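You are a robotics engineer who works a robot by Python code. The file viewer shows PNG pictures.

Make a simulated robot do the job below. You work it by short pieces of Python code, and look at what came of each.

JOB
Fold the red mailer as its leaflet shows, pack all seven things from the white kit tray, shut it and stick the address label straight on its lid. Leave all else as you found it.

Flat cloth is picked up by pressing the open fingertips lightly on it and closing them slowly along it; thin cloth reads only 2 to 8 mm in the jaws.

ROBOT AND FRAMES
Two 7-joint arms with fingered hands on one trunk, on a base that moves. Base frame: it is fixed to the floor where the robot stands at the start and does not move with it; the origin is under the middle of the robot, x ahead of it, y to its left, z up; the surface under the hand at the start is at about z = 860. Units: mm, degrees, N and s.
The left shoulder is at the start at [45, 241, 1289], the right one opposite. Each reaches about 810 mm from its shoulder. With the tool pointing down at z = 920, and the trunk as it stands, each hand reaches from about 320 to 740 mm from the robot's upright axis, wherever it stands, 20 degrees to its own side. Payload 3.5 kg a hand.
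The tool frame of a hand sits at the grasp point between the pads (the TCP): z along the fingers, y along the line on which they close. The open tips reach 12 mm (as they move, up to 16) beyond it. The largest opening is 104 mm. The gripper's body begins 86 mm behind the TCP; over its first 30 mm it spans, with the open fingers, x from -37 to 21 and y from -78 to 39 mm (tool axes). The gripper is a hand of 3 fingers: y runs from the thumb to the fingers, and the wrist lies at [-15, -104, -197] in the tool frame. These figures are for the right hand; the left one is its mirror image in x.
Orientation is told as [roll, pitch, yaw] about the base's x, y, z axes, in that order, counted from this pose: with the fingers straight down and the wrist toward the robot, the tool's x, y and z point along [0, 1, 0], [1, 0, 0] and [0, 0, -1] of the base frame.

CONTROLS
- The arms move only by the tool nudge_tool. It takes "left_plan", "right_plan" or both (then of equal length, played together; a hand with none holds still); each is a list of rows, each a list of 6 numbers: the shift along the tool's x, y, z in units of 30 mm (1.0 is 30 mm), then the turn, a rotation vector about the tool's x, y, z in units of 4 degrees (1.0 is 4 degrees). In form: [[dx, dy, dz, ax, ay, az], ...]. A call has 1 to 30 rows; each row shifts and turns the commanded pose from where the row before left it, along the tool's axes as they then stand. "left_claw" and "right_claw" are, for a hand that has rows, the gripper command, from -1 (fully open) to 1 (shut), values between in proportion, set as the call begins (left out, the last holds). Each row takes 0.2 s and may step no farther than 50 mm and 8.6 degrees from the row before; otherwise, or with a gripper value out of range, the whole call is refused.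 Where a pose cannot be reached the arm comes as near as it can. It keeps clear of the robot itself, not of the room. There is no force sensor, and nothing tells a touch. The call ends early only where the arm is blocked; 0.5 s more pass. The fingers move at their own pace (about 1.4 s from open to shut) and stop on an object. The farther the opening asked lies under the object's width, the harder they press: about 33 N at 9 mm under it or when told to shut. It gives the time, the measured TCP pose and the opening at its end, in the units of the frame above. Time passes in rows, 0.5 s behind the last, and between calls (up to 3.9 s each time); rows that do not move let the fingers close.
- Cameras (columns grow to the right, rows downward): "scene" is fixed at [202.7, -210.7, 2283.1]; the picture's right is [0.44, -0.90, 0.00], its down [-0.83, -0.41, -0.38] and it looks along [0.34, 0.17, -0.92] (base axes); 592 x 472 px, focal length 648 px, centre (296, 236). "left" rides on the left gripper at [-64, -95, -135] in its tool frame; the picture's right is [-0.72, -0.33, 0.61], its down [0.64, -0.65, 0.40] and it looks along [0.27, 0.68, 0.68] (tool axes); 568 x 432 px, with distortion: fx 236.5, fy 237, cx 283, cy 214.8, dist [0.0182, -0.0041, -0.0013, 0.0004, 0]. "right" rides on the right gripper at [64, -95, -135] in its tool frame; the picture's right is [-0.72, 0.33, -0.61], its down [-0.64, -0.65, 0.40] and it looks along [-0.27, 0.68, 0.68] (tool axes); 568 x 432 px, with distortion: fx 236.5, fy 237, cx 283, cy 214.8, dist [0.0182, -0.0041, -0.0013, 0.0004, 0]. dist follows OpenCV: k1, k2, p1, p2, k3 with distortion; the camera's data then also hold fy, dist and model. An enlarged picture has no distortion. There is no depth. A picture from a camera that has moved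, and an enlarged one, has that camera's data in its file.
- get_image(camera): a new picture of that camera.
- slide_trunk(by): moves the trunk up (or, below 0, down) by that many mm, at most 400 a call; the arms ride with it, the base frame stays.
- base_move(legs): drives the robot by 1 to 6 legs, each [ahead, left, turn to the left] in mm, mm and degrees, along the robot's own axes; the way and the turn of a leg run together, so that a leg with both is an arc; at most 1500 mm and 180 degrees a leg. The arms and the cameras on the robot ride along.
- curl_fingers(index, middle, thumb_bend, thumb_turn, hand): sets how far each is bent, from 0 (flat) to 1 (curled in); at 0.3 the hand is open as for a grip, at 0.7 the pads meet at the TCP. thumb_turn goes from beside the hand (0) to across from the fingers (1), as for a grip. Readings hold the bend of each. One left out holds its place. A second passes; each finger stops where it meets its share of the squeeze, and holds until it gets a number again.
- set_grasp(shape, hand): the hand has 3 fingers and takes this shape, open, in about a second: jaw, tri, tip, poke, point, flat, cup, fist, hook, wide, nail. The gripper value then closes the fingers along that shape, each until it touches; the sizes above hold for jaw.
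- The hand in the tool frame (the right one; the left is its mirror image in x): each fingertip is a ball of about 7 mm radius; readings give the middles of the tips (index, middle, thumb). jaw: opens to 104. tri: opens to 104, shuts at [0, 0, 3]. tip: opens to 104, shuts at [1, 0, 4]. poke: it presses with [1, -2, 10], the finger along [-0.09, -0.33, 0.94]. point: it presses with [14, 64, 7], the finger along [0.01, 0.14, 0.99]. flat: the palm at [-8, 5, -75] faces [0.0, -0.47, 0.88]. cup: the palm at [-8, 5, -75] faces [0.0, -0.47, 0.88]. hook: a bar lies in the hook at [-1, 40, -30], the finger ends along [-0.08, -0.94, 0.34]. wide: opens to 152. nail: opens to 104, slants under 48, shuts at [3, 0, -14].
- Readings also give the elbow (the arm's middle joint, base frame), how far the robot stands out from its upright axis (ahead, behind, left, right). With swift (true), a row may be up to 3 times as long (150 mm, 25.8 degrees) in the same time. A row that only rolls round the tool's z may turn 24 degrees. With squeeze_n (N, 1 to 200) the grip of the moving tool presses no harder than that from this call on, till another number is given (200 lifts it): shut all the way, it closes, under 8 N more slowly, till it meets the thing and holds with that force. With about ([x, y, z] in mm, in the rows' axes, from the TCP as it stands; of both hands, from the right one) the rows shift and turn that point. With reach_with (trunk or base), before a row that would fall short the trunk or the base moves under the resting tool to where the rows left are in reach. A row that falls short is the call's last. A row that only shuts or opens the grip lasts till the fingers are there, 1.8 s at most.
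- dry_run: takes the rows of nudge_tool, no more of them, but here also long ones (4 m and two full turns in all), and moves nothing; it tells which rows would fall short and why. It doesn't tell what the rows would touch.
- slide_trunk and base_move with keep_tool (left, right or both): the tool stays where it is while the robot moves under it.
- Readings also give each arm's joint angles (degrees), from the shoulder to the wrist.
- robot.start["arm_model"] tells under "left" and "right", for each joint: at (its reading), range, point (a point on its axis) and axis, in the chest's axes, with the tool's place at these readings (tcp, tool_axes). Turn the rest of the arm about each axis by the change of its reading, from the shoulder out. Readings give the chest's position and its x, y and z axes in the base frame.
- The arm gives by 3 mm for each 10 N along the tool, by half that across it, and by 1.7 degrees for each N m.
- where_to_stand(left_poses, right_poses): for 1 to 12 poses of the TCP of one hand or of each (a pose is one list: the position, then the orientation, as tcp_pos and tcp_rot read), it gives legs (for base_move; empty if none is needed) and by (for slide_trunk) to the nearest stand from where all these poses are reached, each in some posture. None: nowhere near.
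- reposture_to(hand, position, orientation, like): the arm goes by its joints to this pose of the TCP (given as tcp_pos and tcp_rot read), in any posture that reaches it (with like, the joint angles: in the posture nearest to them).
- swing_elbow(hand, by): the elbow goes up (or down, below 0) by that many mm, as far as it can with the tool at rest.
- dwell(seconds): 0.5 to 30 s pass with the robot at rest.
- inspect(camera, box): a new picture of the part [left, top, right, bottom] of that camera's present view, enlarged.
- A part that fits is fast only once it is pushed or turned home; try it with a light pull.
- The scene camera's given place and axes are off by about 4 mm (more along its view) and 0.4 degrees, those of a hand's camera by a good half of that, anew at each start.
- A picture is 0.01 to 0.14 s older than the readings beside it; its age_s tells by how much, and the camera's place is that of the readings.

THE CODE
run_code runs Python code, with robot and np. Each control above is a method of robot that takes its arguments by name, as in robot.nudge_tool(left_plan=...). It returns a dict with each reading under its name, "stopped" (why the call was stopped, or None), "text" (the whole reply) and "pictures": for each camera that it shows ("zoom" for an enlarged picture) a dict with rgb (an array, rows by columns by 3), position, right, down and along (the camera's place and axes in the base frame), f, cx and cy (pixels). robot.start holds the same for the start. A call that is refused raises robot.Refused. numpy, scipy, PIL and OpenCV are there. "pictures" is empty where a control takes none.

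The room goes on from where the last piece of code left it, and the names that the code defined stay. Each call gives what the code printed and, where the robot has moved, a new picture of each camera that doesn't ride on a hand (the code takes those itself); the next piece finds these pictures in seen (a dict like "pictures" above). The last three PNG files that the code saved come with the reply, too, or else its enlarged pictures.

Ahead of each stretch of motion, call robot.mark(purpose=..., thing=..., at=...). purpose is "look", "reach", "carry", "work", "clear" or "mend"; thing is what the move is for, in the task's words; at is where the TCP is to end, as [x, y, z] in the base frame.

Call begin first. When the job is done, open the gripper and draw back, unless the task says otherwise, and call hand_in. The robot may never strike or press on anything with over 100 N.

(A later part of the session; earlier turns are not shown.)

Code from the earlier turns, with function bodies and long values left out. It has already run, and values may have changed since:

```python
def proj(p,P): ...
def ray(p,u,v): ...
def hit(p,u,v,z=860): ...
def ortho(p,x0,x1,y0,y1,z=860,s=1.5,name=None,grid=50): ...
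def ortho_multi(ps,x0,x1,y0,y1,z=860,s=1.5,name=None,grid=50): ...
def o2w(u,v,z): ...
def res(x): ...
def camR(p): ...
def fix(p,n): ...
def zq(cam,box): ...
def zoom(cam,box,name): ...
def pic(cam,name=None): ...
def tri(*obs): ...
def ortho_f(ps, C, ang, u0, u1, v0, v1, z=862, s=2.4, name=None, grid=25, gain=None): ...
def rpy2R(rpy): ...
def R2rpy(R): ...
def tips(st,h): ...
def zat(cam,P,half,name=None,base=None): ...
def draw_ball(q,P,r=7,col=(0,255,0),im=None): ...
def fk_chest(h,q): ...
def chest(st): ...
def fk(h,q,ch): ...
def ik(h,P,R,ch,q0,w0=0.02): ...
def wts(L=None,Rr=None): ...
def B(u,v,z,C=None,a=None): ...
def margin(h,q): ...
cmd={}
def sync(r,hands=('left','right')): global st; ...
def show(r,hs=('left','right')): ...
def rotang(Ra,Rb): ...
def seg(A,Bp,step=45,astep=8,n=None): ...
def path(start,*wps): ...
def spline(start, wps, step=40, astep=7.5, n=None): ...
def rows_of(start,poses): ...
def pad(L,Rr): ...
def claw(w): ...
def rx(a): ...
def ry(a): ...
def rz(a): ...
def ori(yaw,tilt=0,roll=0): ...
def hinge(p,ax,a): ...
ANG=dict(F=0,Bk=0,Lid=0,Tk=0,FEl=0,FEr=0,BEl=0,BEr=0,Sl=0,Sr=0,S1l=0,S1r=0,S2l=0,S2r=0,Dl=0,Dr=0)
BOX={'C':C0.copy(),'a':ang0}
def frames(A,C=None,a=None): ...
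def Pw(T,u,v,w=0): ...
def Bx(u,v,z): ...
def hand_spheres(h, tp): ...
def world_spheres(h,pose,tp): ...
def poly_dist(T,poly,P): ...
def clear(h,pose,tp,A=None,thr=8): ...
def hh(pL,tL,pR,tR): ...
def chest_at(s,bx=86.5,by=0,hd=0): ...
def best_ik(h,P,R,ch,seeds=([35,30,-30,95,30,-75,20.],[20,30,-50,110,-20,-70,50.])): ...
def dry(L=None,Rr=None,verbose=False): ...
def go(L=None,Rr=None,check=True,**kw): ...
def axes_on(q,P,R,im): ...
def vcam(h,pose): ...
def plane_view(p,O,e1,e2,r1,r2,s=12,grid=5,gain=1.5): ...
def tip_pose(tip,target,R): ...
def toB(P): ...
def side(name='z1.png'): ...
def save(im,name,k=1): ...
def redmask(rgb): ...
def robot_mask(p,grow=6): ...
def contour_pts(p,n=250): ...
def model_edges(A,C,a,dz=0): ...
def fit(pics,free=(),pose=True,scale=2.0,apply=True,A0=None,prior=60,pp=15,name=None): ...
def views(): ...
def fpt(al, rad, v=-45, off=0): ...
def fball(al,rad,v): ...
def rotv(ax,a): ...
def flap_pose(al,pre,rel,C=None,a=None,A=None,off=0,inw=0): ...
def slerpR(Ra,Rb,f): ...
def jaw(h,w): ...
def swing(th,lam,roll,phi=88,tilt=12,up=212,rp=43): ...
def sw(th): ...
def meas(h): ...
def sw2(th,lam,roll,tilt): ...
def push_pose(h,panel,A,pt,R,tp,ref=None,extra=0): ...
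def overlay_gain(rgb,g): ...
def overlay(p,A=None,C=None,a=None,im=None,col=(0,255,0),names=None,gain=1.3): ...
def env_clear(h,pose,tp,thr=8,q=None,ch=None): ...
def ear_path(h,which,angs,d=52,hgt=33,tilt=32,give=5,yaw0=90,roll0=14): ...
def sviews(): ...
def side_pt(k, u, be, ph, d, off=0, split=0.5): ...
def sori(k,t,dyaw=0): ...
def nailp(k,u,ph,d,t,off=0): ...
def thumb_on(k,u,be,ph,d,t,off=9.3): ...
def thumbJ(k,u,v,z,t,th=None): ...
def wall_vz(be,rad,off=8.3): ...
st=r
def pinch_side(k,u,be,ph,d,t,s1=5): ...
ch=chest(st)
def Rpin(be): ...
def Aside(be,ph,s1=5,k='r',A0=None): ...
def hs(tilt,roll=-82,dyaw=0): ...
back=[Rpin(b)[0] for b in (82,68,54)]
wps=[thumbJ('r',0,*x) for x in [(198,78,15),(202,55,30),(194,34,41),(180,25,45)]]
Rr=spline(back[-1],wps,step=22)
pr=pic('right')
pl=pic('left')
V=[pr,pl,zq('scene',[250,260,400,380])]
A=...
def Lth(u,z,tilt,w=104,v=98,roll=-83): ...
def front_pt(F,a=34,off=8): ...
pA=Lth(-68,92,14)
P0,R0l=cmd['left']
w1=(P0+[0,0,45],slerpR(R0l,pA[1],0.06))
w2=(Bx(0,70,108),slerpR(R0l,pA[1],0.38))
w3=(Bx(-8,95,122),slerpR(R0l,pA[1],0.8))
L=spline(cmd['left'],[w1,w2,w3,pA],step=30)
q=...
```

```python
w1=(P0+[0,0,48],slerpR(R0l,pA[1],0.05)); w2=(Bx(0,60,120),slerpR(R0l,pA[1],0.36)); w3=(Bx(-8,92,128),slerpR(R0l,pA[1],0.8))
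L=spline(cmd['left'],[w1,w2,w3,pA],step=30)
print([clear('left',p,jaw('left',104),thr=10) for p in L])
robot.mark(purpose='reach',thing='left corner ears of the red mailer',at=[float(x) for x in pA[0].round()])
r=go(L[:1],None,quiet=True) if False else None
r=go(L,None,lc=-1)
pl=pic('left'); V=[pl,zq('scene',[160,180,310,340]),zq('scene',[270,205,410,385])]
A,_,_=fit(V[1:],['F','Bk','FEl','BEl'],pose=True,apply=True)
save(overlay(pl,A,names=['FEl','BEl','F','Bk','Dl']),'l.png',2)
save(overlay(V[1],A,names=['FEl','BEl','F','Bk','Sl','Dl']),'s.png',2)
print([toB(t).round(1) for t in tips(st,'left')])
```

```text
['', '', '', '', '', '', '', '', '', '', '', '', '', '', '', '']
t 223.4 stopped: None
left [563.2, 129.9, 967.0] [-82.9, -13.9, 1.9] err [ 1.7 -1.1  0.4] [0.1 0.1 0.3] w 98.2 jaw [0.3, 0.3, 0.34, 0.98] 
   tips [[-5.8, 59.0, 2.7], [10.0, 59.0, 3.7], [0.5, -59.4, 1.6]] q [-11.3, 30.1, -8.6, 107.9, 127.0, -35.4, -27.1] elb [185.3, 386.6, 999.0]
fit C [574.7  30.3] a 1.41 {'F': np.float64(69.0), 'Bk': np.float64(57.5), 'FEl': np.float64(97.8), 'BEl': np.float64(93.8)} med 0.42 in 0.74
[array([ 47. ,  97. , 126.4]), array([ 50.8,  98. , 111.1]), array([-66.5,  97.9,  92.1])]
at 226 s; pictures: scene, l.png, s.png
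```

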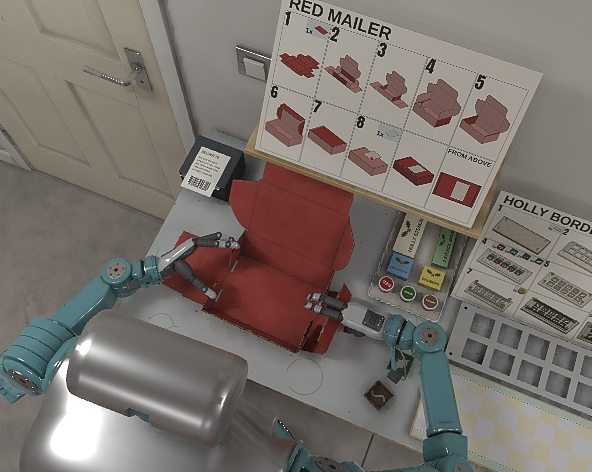

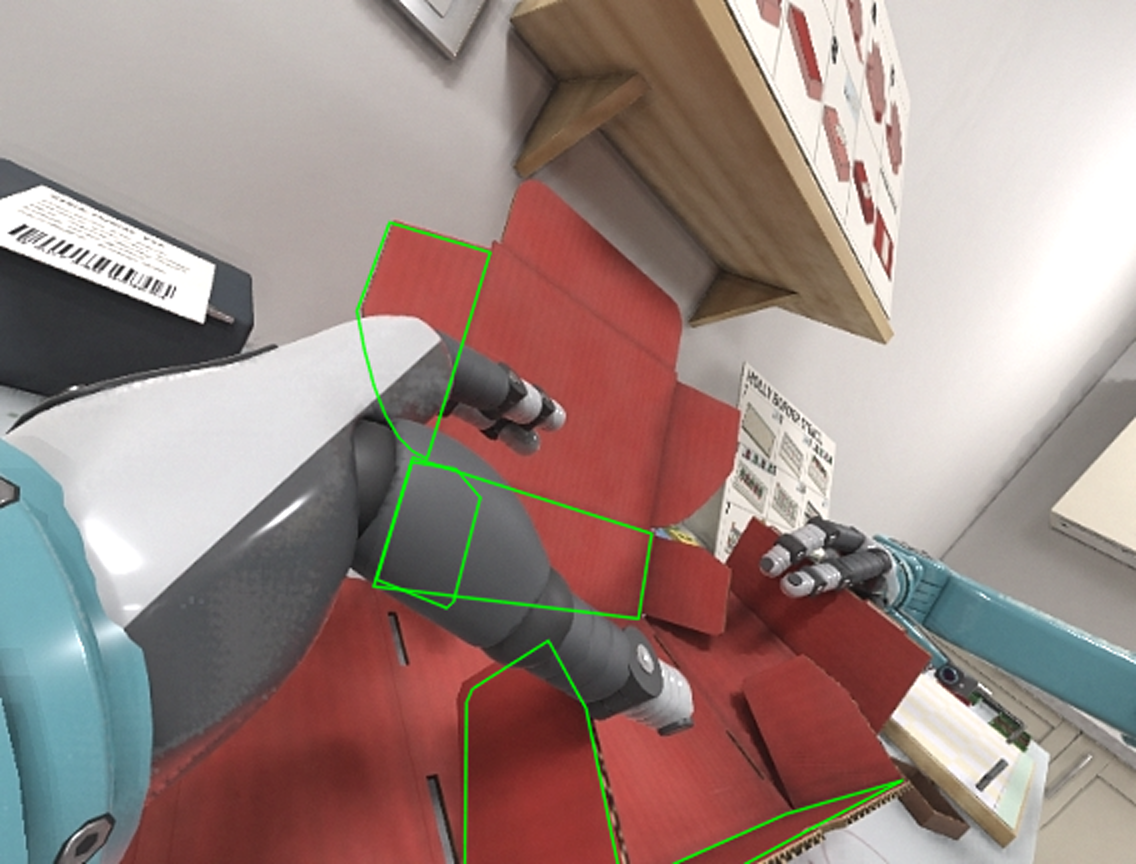

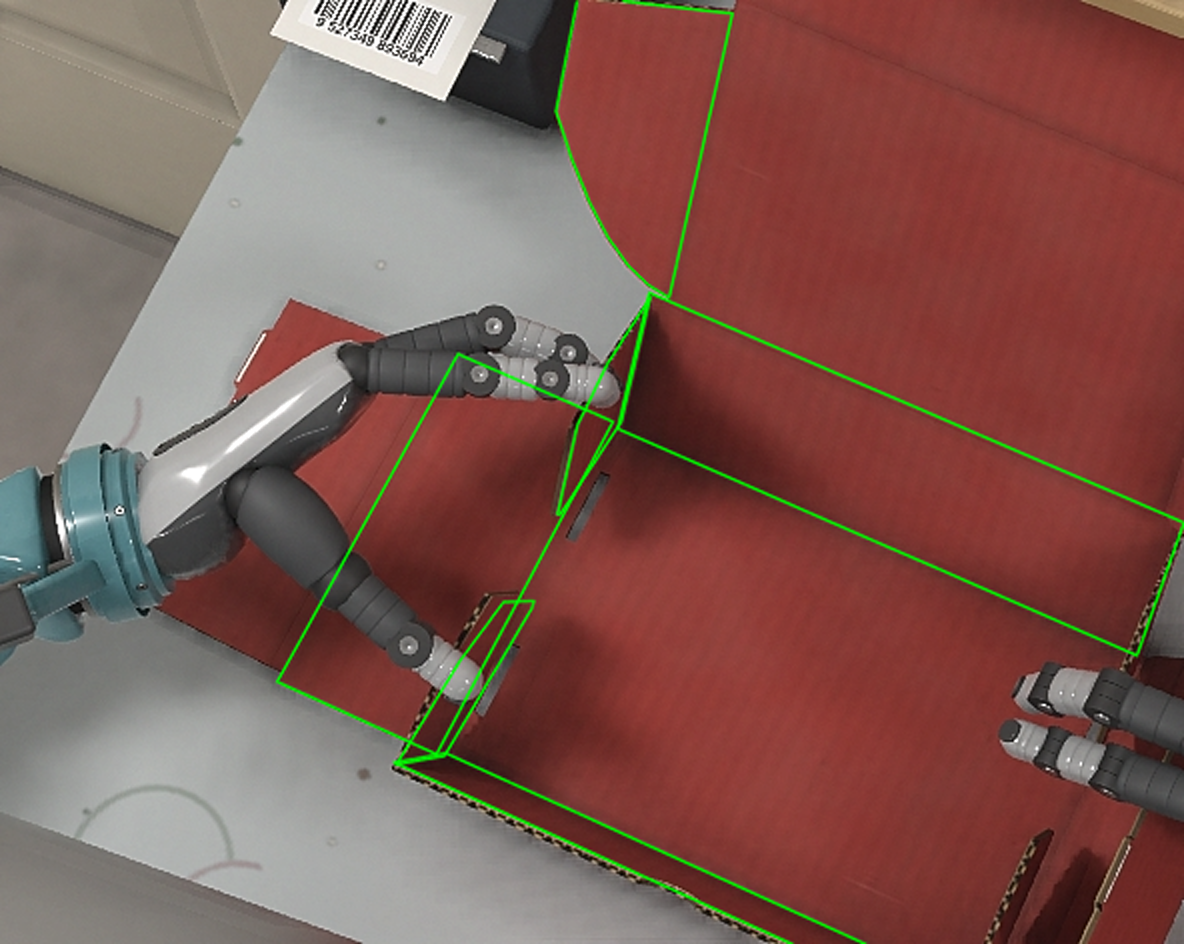

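```python
ANG.update(FEl=93)
L=[]
for F,pre in ((69,0),(73,1.5),(79,2),(85,2.5),(91,3),(91.5,5)):
    u,z=front_pt(F); L.append(Lth(u-1,z-1.2-pre,14.5))
robot.mark(purpose='work',thing='front wall of the red mailer',at=[float(x) for x in L[-1][0].round()])
r=go(L,None)
pl=pic('left'); V=[pl,zq('scene',[160,180,310,340]),zq('scene',[270,205,410,385])]
A0=dict(ANG); A0['F']=90
A,_,_=fit(V[1:],['F','Bk','FEl','BEl','FEr'],pose=True,apply=True,A0=A0)
save(overlay(pl,A,names=['FEl','BEl','F','Bk','Dl']),'l.png',2)
q=zq('scene',[170,220,370,380]); save(overlay(q,A,names=['FEl','BEl','F','Bk','Sl','Dl','FEr']),'s.png',2)
print([toB(t).round(1) for t in tips(st,'left')])
```

```text
t 228.9 stopped: None
left [589.7, 131.5, 942.7] [-83.1, -14.2, 1.5] err [-0.1  0.3  1.5] [-0.1  0.3  0.1] w 98.9 jaw [0.3, 0.3, 0.33, 0.96] 
   tips [[-5.8, 59.0, 2.7], [10.0, 59.0, 3.7], [-1.2, -58.1, 1.8]] q [-4.8, 27.1, -10.4, 97.7, 128.3, -39.7, -30.8] elb [213.4, 371.8, 989.8]
fit C [574.4  30.5] a 1.35 {'F': np.float64(90.1), 'Bk': np.float64(57.3), 'FEl': np.float64(96.8), 'BEl': np.float64(93.8), 'FEr': np.float64(89.5)} med 0.69 in 0.74
[array([ 73.6,  97.4, 102.4]), array([77.5, 98.3, 87.1]), array([-38.8,  98.5,  69.4])]
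at 233 s; pictures: scene, l.png, s.png
```

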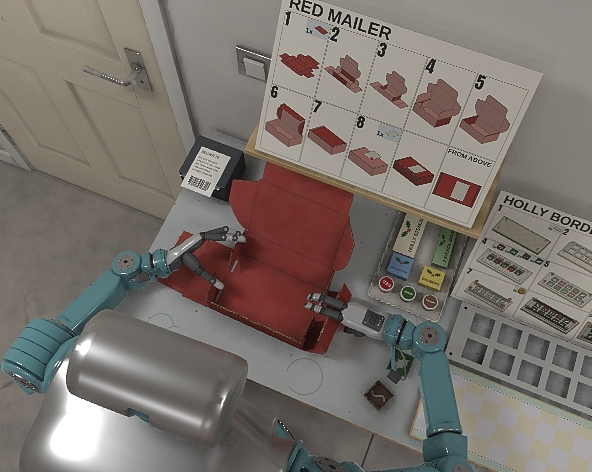

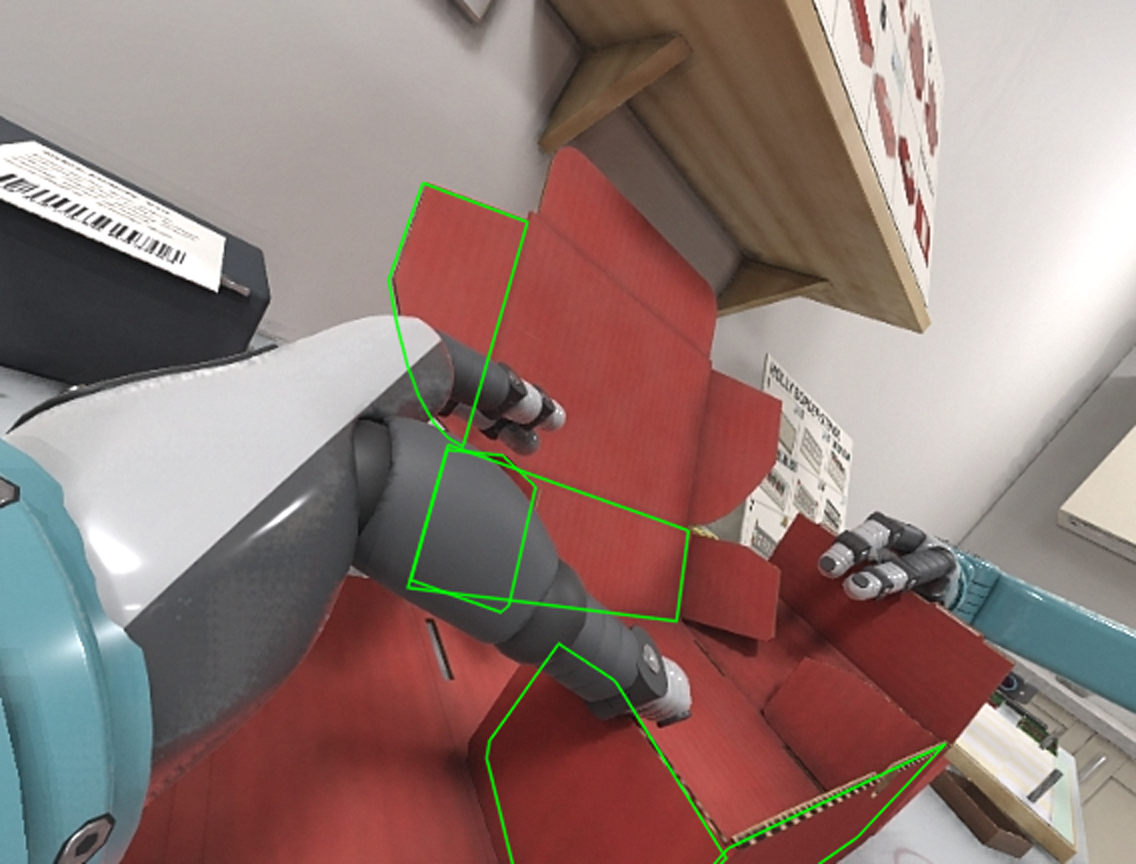

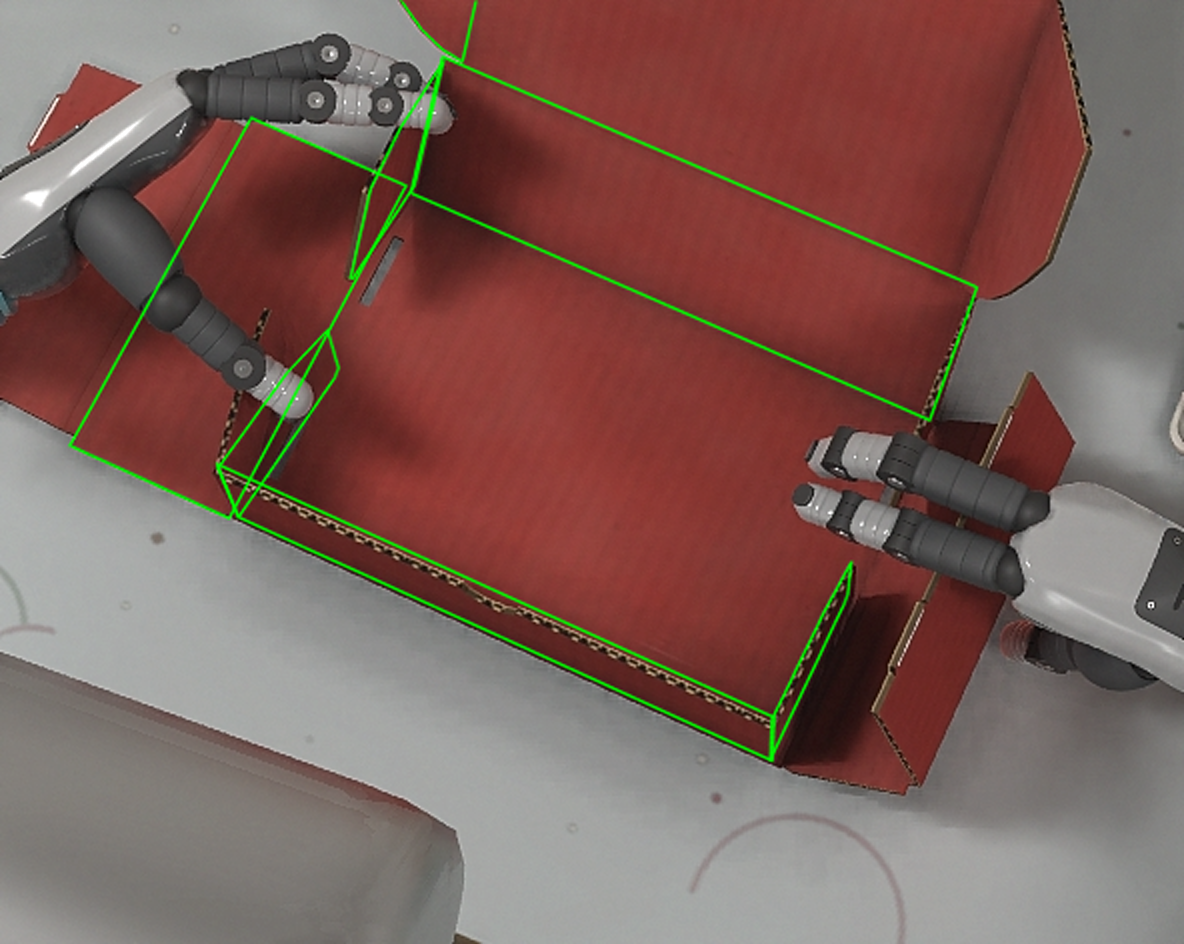

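```python
ANG.update(F=88.5,FEl=73)
def wall_thumb(k,be,d,t,w=104,off=8.2,u=0):
    s=1 if k=='l' else -1; b=np.radians(be)
    v=116+d*np.cos(b)+off*np.sin(b); z=0.8+d*np.sin(b)-off*np.cos(b)
    return tip_pose([0,-min(w/2+7,59),2.5],Bx(u,s*v,z),sori(k,t))
tR=st['right_fingertips']
for be,d,t in [(44,58,45),(52,58,46),(60,57,47),(68,56,47),(76,55,47),(84,54,46),(88,54,45)]:
    p=wall_thumb('r',be,d,t); A=Aside(be,60)
    print(be,toB(p[0]).round(0),clear('right',p,tR,A,thr=8),hh(meas('left'),st['left_fingertips'],p,tR))
```

```text
44 [   0. -123.   79.] Sr-thumb:2.3 Sr-tipT:0.5 S1r-thumb:2.0 S1r-tipT:6.5 S2r-palm:1.4 S2r-thumb:2.7 (174, 'tipI', 'tipM')
52 [   0. -119.   86.] Sr-thumb:4.4 Sr-tipT:0.5 S1r-thumb:4.3 S1r-tipT:6.5 S2r-thumb:5.2 (171, 'tipI', 'tipM')
60 [  -0. -113.   91.] Sr-thumb:6.4 Sr-tipT:0.5 S1r-thumb:6.4 S1r-tipT:7.3 S2r-thumb:7.9 (167, 'tipI', 'tipM')
68 [  -0. -106.   95.] Sr-tipT:0.5 (161, 'tipI', 'tipM')
76 [ -0. -99.  97.] Sr-tipT:0.5 (155, 'tipI', 'tipM')
84 [ -0. -91.  98.] Sr-tipT:0.5 (147, 'tipI', 'tipM')
88 [  0. -86.  98.] FEr-tipT:6.2 Sr-tipT:0.5 (142, 'tipI', 'tipM')
at 233 s; pictures: none, as the robot has not moved
```

```python
Rr=[wall_thumb('r',*x) for x in [(45,58,45),(52,58,47),(61,57,49),(70,56,52),(79,55,54),(86,54,56),(90,54,56)]]
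u_,z_=front_pt(91.5); pLf=Lth(u_-1,z_-1.2-7.5,16,v=95)
robot.mark(purpose='work',thing='right side wall of the red mailer',at=[float(x) for x in Rr[-1][0].round()])
r=go(seg(cmd['left'],pLf,n=2),Rr)
def look(A0,free,pose=True,names=None,box=[170,220,400,400],hand=None):
    global V,pl,pr
    pl=pic('left'); pr=pic('right'); V=[zq('scene',[160,180,310,340]),zq('scene',[270,205,410,385])]
    A,_,_=fit(V,free,pose=pose,apply=True,A0=A0)
    q=zq('scene',box); save(overlay(q,A,names=names),'s.png',2); save(overlay(pr,A,names=names),'r.png',2); save(pl['rgb'],'l.png',2)
    for h in ('left','right'): print(h,[toB(t).round(1) for t in tips(st,h)])
look(Aside(90,60),['F','Bk','FEl','Sr','S2r'],names=['FEl','BEl','F','Bk','Sl','Sr','S2r'])
```

```text
t 236.6 stopped: None
left [590.4, 128.1, 942.7] [-83.0, -15.5, 1.5] err [ 1.1 -0.3  2.5] [-0.   0.5  0.1] w 92.5 jaw [0.3, 0.3, 0.38, 0.97] 
   tips [[-5.8, 59.0, 2.7], [10.0, 59.0, 3.7], [-0.6, -51.6, 1.5]] q [-4.6, 26.1, -10.1, 97.1, 128.4, -40.7, -32.6] elb [212.6, 368.0, 984.6]
right [575.7, -61.9, 965.6] [-0.2, -55.8, 91.5] err [-0.9  0.8  0.5] [-0.2 -0.1 -0. ] w 97.1 jaw [0.31, 0.3, 0.34, 0.97] 
   tips [[6.9, 57.2, 3.3], [-10.6, 59.0, 4.1], [-1.4, -60.2, 1.3]] q [28.8, 38.7, -43.4, 89.0, 141.3, -59.8, -99.3] elb [352.0, -415.2, 1039.9]
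fit C [574.1  30.9] a 2.21 {'F': np.float64(91.1), 'Bk': np.float64(59.6), 'FEl': np.float64(78.8), 'Sr': np.float64(120.8), 'S2r': np.float64(-20.5)} med 0.81 in 0.74
left [array([ 75.4,  92.5, 103.7]), array([79.7, 93.4, 88.5]), array([-29.8,  95.6,  69.3])]
right [array([ -8.4, -57.8, 151. ]), array([  9.1, -56.4, 152.1]), array([  -1. , -125.5,   55.1])]
at 242 s; pictures: scene, s.png, r.png, l.png
```

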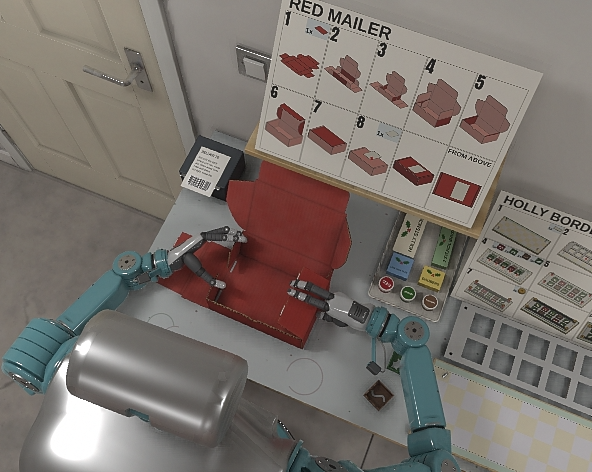

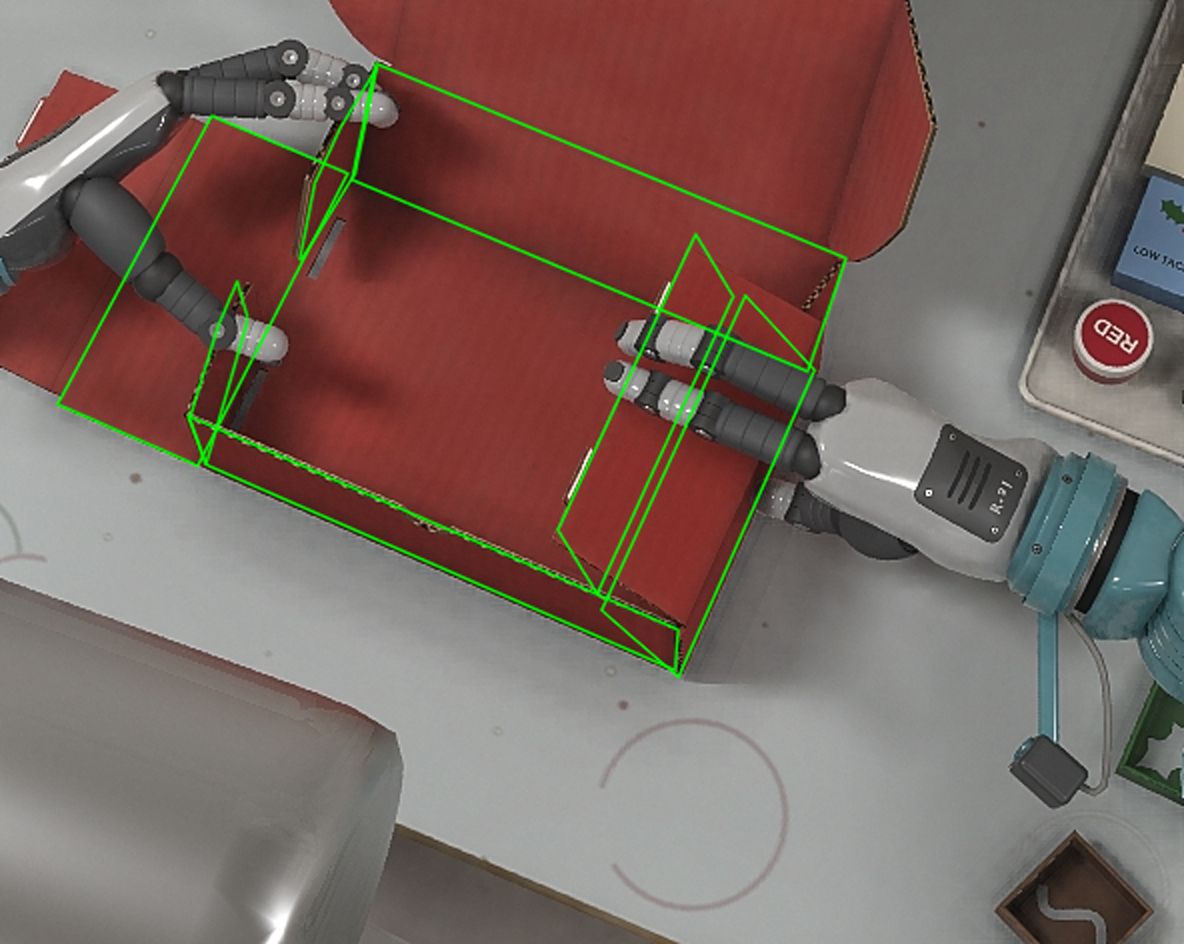

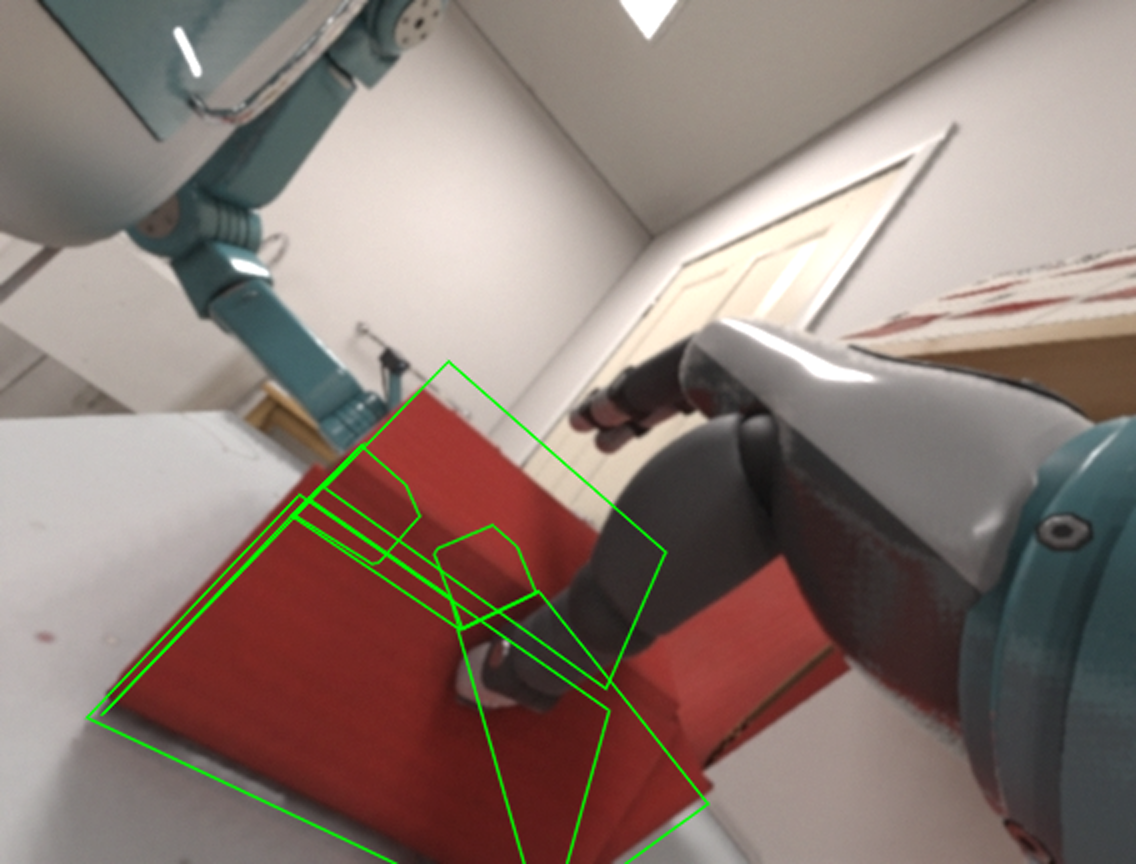

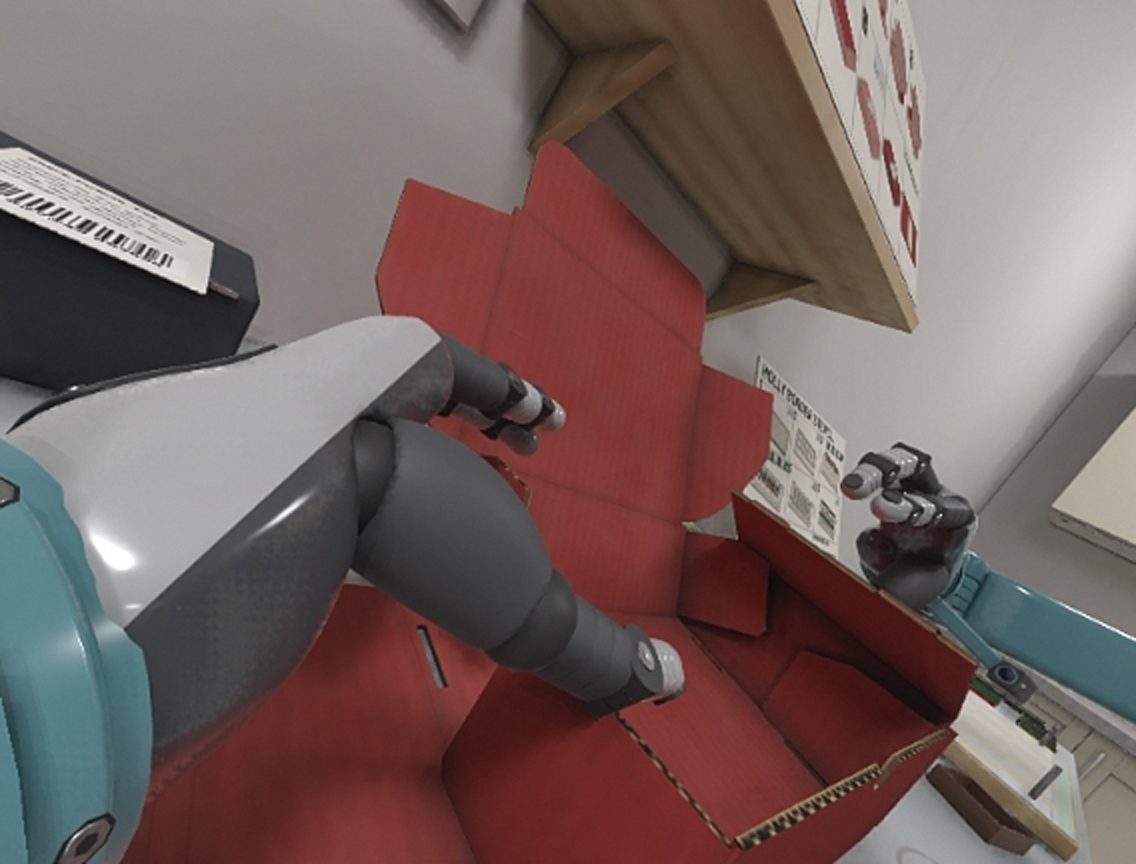

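```python
ANG.update(Sr=90,S1r=5,S2r=55,Bk=57.5,F=90); BOX['a']=1.8
p1=wall_thumb('r',90,54,56,w=58)
Rr=seg(cmd['right'],p1,n=3)+[p1]
for t in (50,44,38,32): Rr.append(wall_thumb('r',90,53,t,w=58))
for p in Rr: print([toB(p[0]+p[1]@np.array(x)).round(0) for x in jaw('right',58)[1:]])
robot.mark(purpose='work',thing='right inner panel of the red mailer',at=[float(x) for x in Rr[-1][0].round()])
r=go(None,Rr,rc=claw(58))
look(Aside(90,82),['F','Bk','FEl'],names=['FEl','BEl','F','Bk','Sl','Sr','S2r'])
```

```text
[array([ 11., -74., 126.]), array([  -0., -115.,   67.])]
[array([ 11., -79., 120.]), array([  -0., -120.,   61.])]
[array([ 11., -83., 114.]), array([  -0., -124.,   55.])]
[array([ 11., -83., 114.]), array([  -0., -124.,   55.])]
[array([ 11., -77., 108.]), array([   0., -124.,   53.])]
[array([ 11., -71., 103.]), array([  -0., -124.,   53.])]
[array([ 11., -67.,  97.]), array([   0., -124.,   53.])]
[array([ 11., -62.,  91.]), array([  -0., -124.,   53.])]
t 244.9 stopped: None
right [576.3, -65.1, 940.8] [-0.5, -32.7, 92.1] err [-0.8 -1.   5.8] [ 0.7 -0.4  0. ] w 68.0 jaw [0.46, 0.44, 0.43, 0.99] 
   tips [[6.0, 38.1, 3.6], [-11.6, 41.1, 4.4], [-0.3, -36.7, 3.2]] q [41.6, 44.8, -57.2, 98.9, 120.1, -48.8, -76.9] elb [384.2, -435.2, 1086.7]
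fit C [573.7  30.7] a 2.55 {'F': np.float64(91.0), 'Bk': np.float64(60.2), 'FEl': np.float64(77.0)} med 0.64 in 0.8
left [array([ 75.8,  91.6, 103.7]), array([80.1, 92.4, 88.5]), array([-30.1,  94.7,  70.5])]
right [array([ -7.4, -61.8,  98.3]), array([ 10.3, -59. ,  99.4]), array([  -1.6, -125. ,   58.3])]
at 250 s; pictures: scene, s.png, r.png, l.png
```

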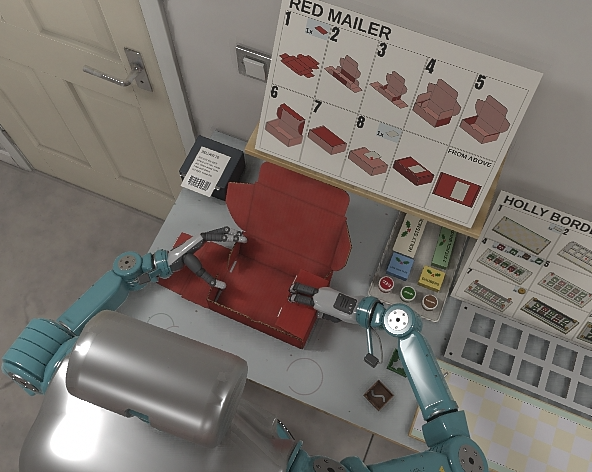

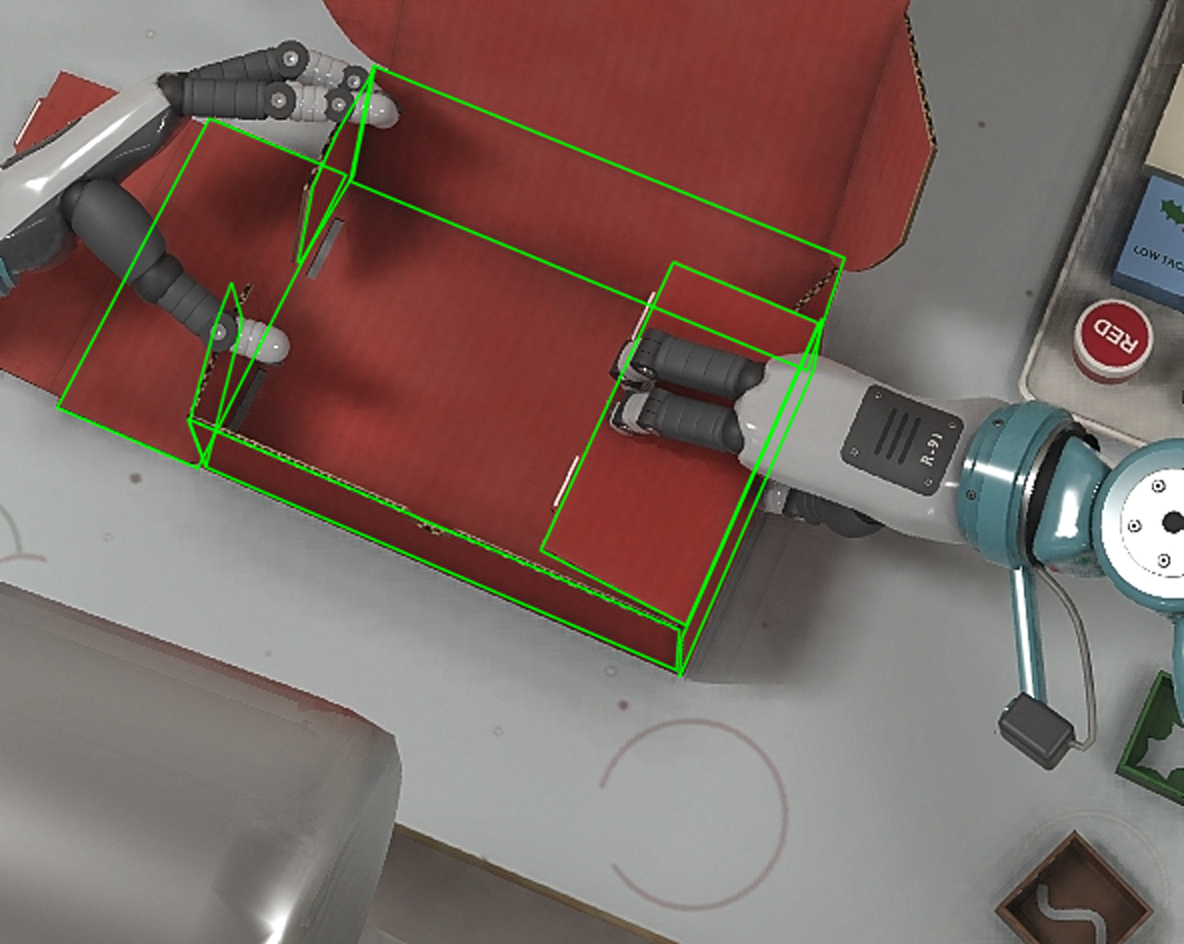

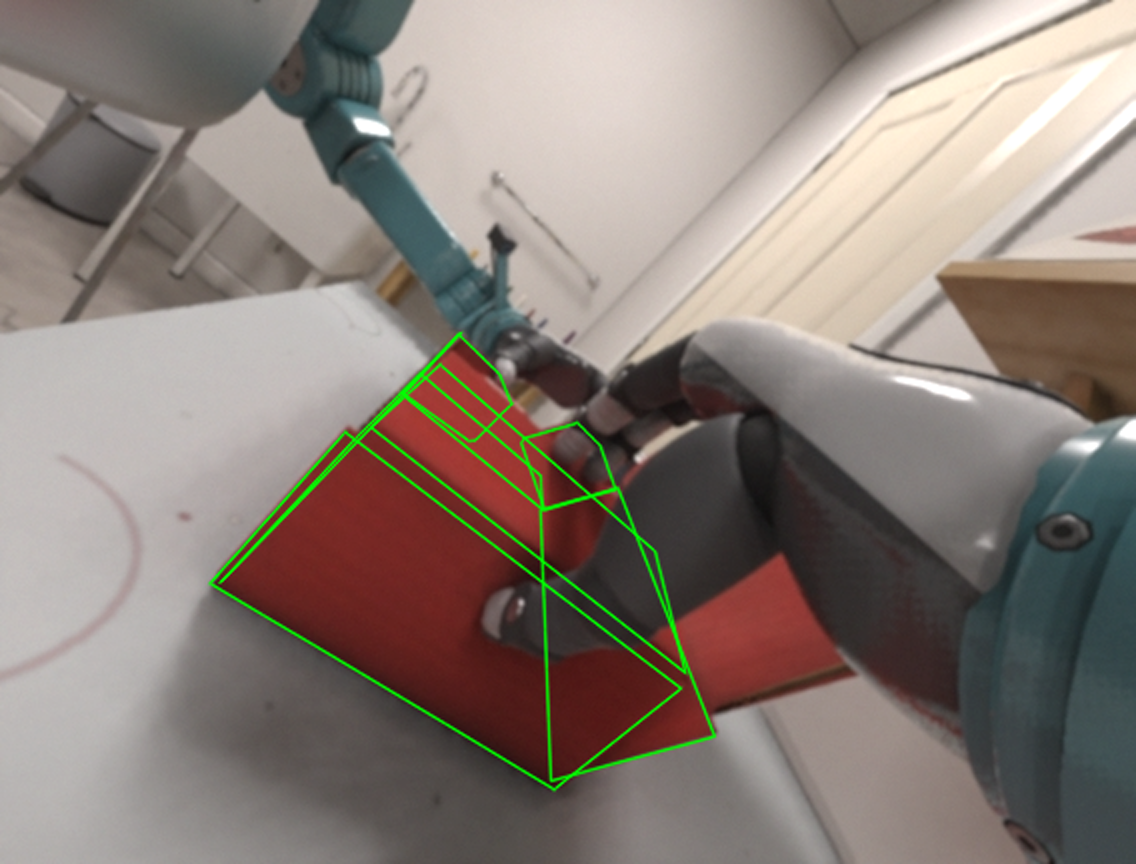

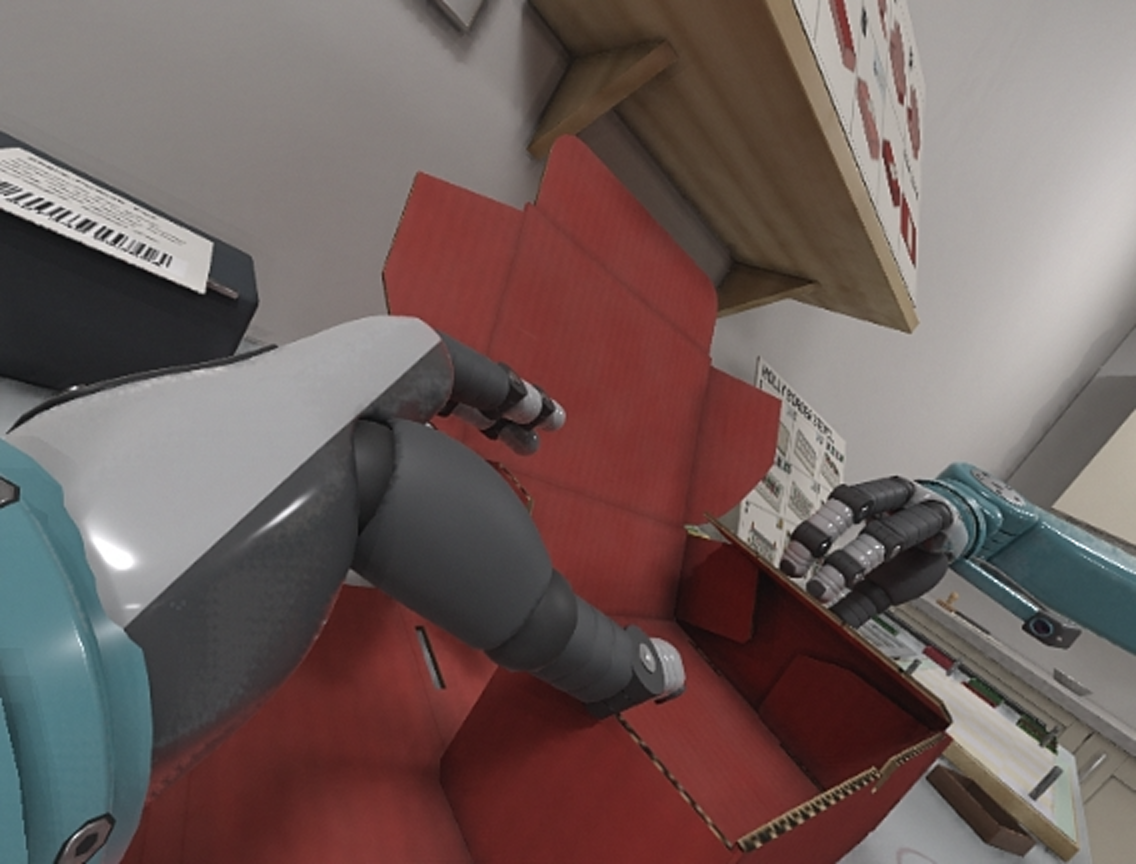

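```python
BOX['a']=2.2
u_,z_=front_pt(91.5); TH=(u_-1,z_-1.2-7.5)
pa=Lth(TH[0],TH[1],11.7,v=94,roll=-85); pb=Lth(TH[0],TH[1],12,w=58,v=94,roll=-86)
print(env_clear('left',pa,jaw('left',104),thr=40,q=best_ik('left',*pa,ch,seeds=(st['left_joint angles'],))[0]),env_clear('left',pb,jaw('left',58),thr=40,q=best_ik('left',*pb,ch,seeds=(st['left_joint angles'],))[0]))
pR=wall_thumb('r',89,54,38.5,w=58)
robot.mark(purpose='work',thing='back wall of the red mailer',at=[float(x) for x in pb[0].round()])
r=go([pa],[pR]); print([toB(t).round(1) for t in tips(st,'left')])
r=go(seg(pa,pb,n=3),None,lc=claw(58))
A0=Aside(90,78); A0['Bk']=85
look(A0,['F','Bk','FEl','BEl'],names=['FEl','BEl','F','Bk','Lid','Sl','Sr','S2r'],box=[170,190,400,380])
```

```text
table-wrist:13.9 table-arm:10.4 table-wrist:5.4 table-palm:36.6 table-arm:2.0
t 252.1 stopped: None
left [589.7, 126.9, 938.1] [-85.1, -11.2, 2.2] err [ 1.4 -1.   2.3] [-0.1  0.5 -0. ] w 91.9 jaw [0.3, 0.3, 0.38, 0.96] 
   tips [[-5.8, 59.0, 2.7], [10.0, 59.0, 3.7], [-2.5, -51.0, 2.2]] q [-4.9, 26.6, -11.1, 96.9, 128.8, -39.1, -28.6] elb [212.8, 372.0, 986.4]
right [577.5, -67.7, 938.7] [0.2, -38.4, 92.2] err [ 0.   0.  -0.3] [-0.1  0.2  0.1] w 49.1 jaw [0.53, 0.52, 0.5, 1.0] 
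   tips [[6.3, 28.9, 4.4], [-11.6, 31.0, 3.7], [0.3, -33.2, 2.7]] q [37.4, 43.5, -52.8, 94.8, 126.9, -52.6, -85.0] elb [371.3, -431.3, 1069.5]
[array([76.5, 92.3, 95. ]), array([79.6, 92.6, 79.5]), array([-30.8,  93.1,  70.5])]
t 254.2 stopped: None
left [567.7, 126.5, 935.0] [-85.8, -11.7, 2.3] err [ 1.9 -0.5  3.7] [0.2 0.3 0.1] w 62.2 jaw [0.45, 0.41, 0.5, 0.97] 
   tips [[-5.6, 39.7, 4.0], [10.5, 45.5, 4.2], [-5.5, -30.0, 2.3]] q [-9.3, 25.3, -9.1, 98.9, 129.5, -40.8, -31.5] elb [190.5, 368.7, 989.5]
fit C [571.4  31.4] a 3.32 {'F': np.float64(91.2), 'Bk': np.float64(80.6), 'FEl': np.float64(82.5), 'BEl': np.float64(98.2)} med 0.71 in 0.8
left [array([39.6, 90.1, 88.2]), array([48.5, 90.9, 73.7]), array([-28.7,  93. ,  74.1])]
right [array([ -6.3, -74.7,  93.1]), array([  9.8, -75. ,  93. ]), array([  -1.6, -124.2,   56.3])]
at 255 s; pictures: scene, s.png, r.png, l.png
```

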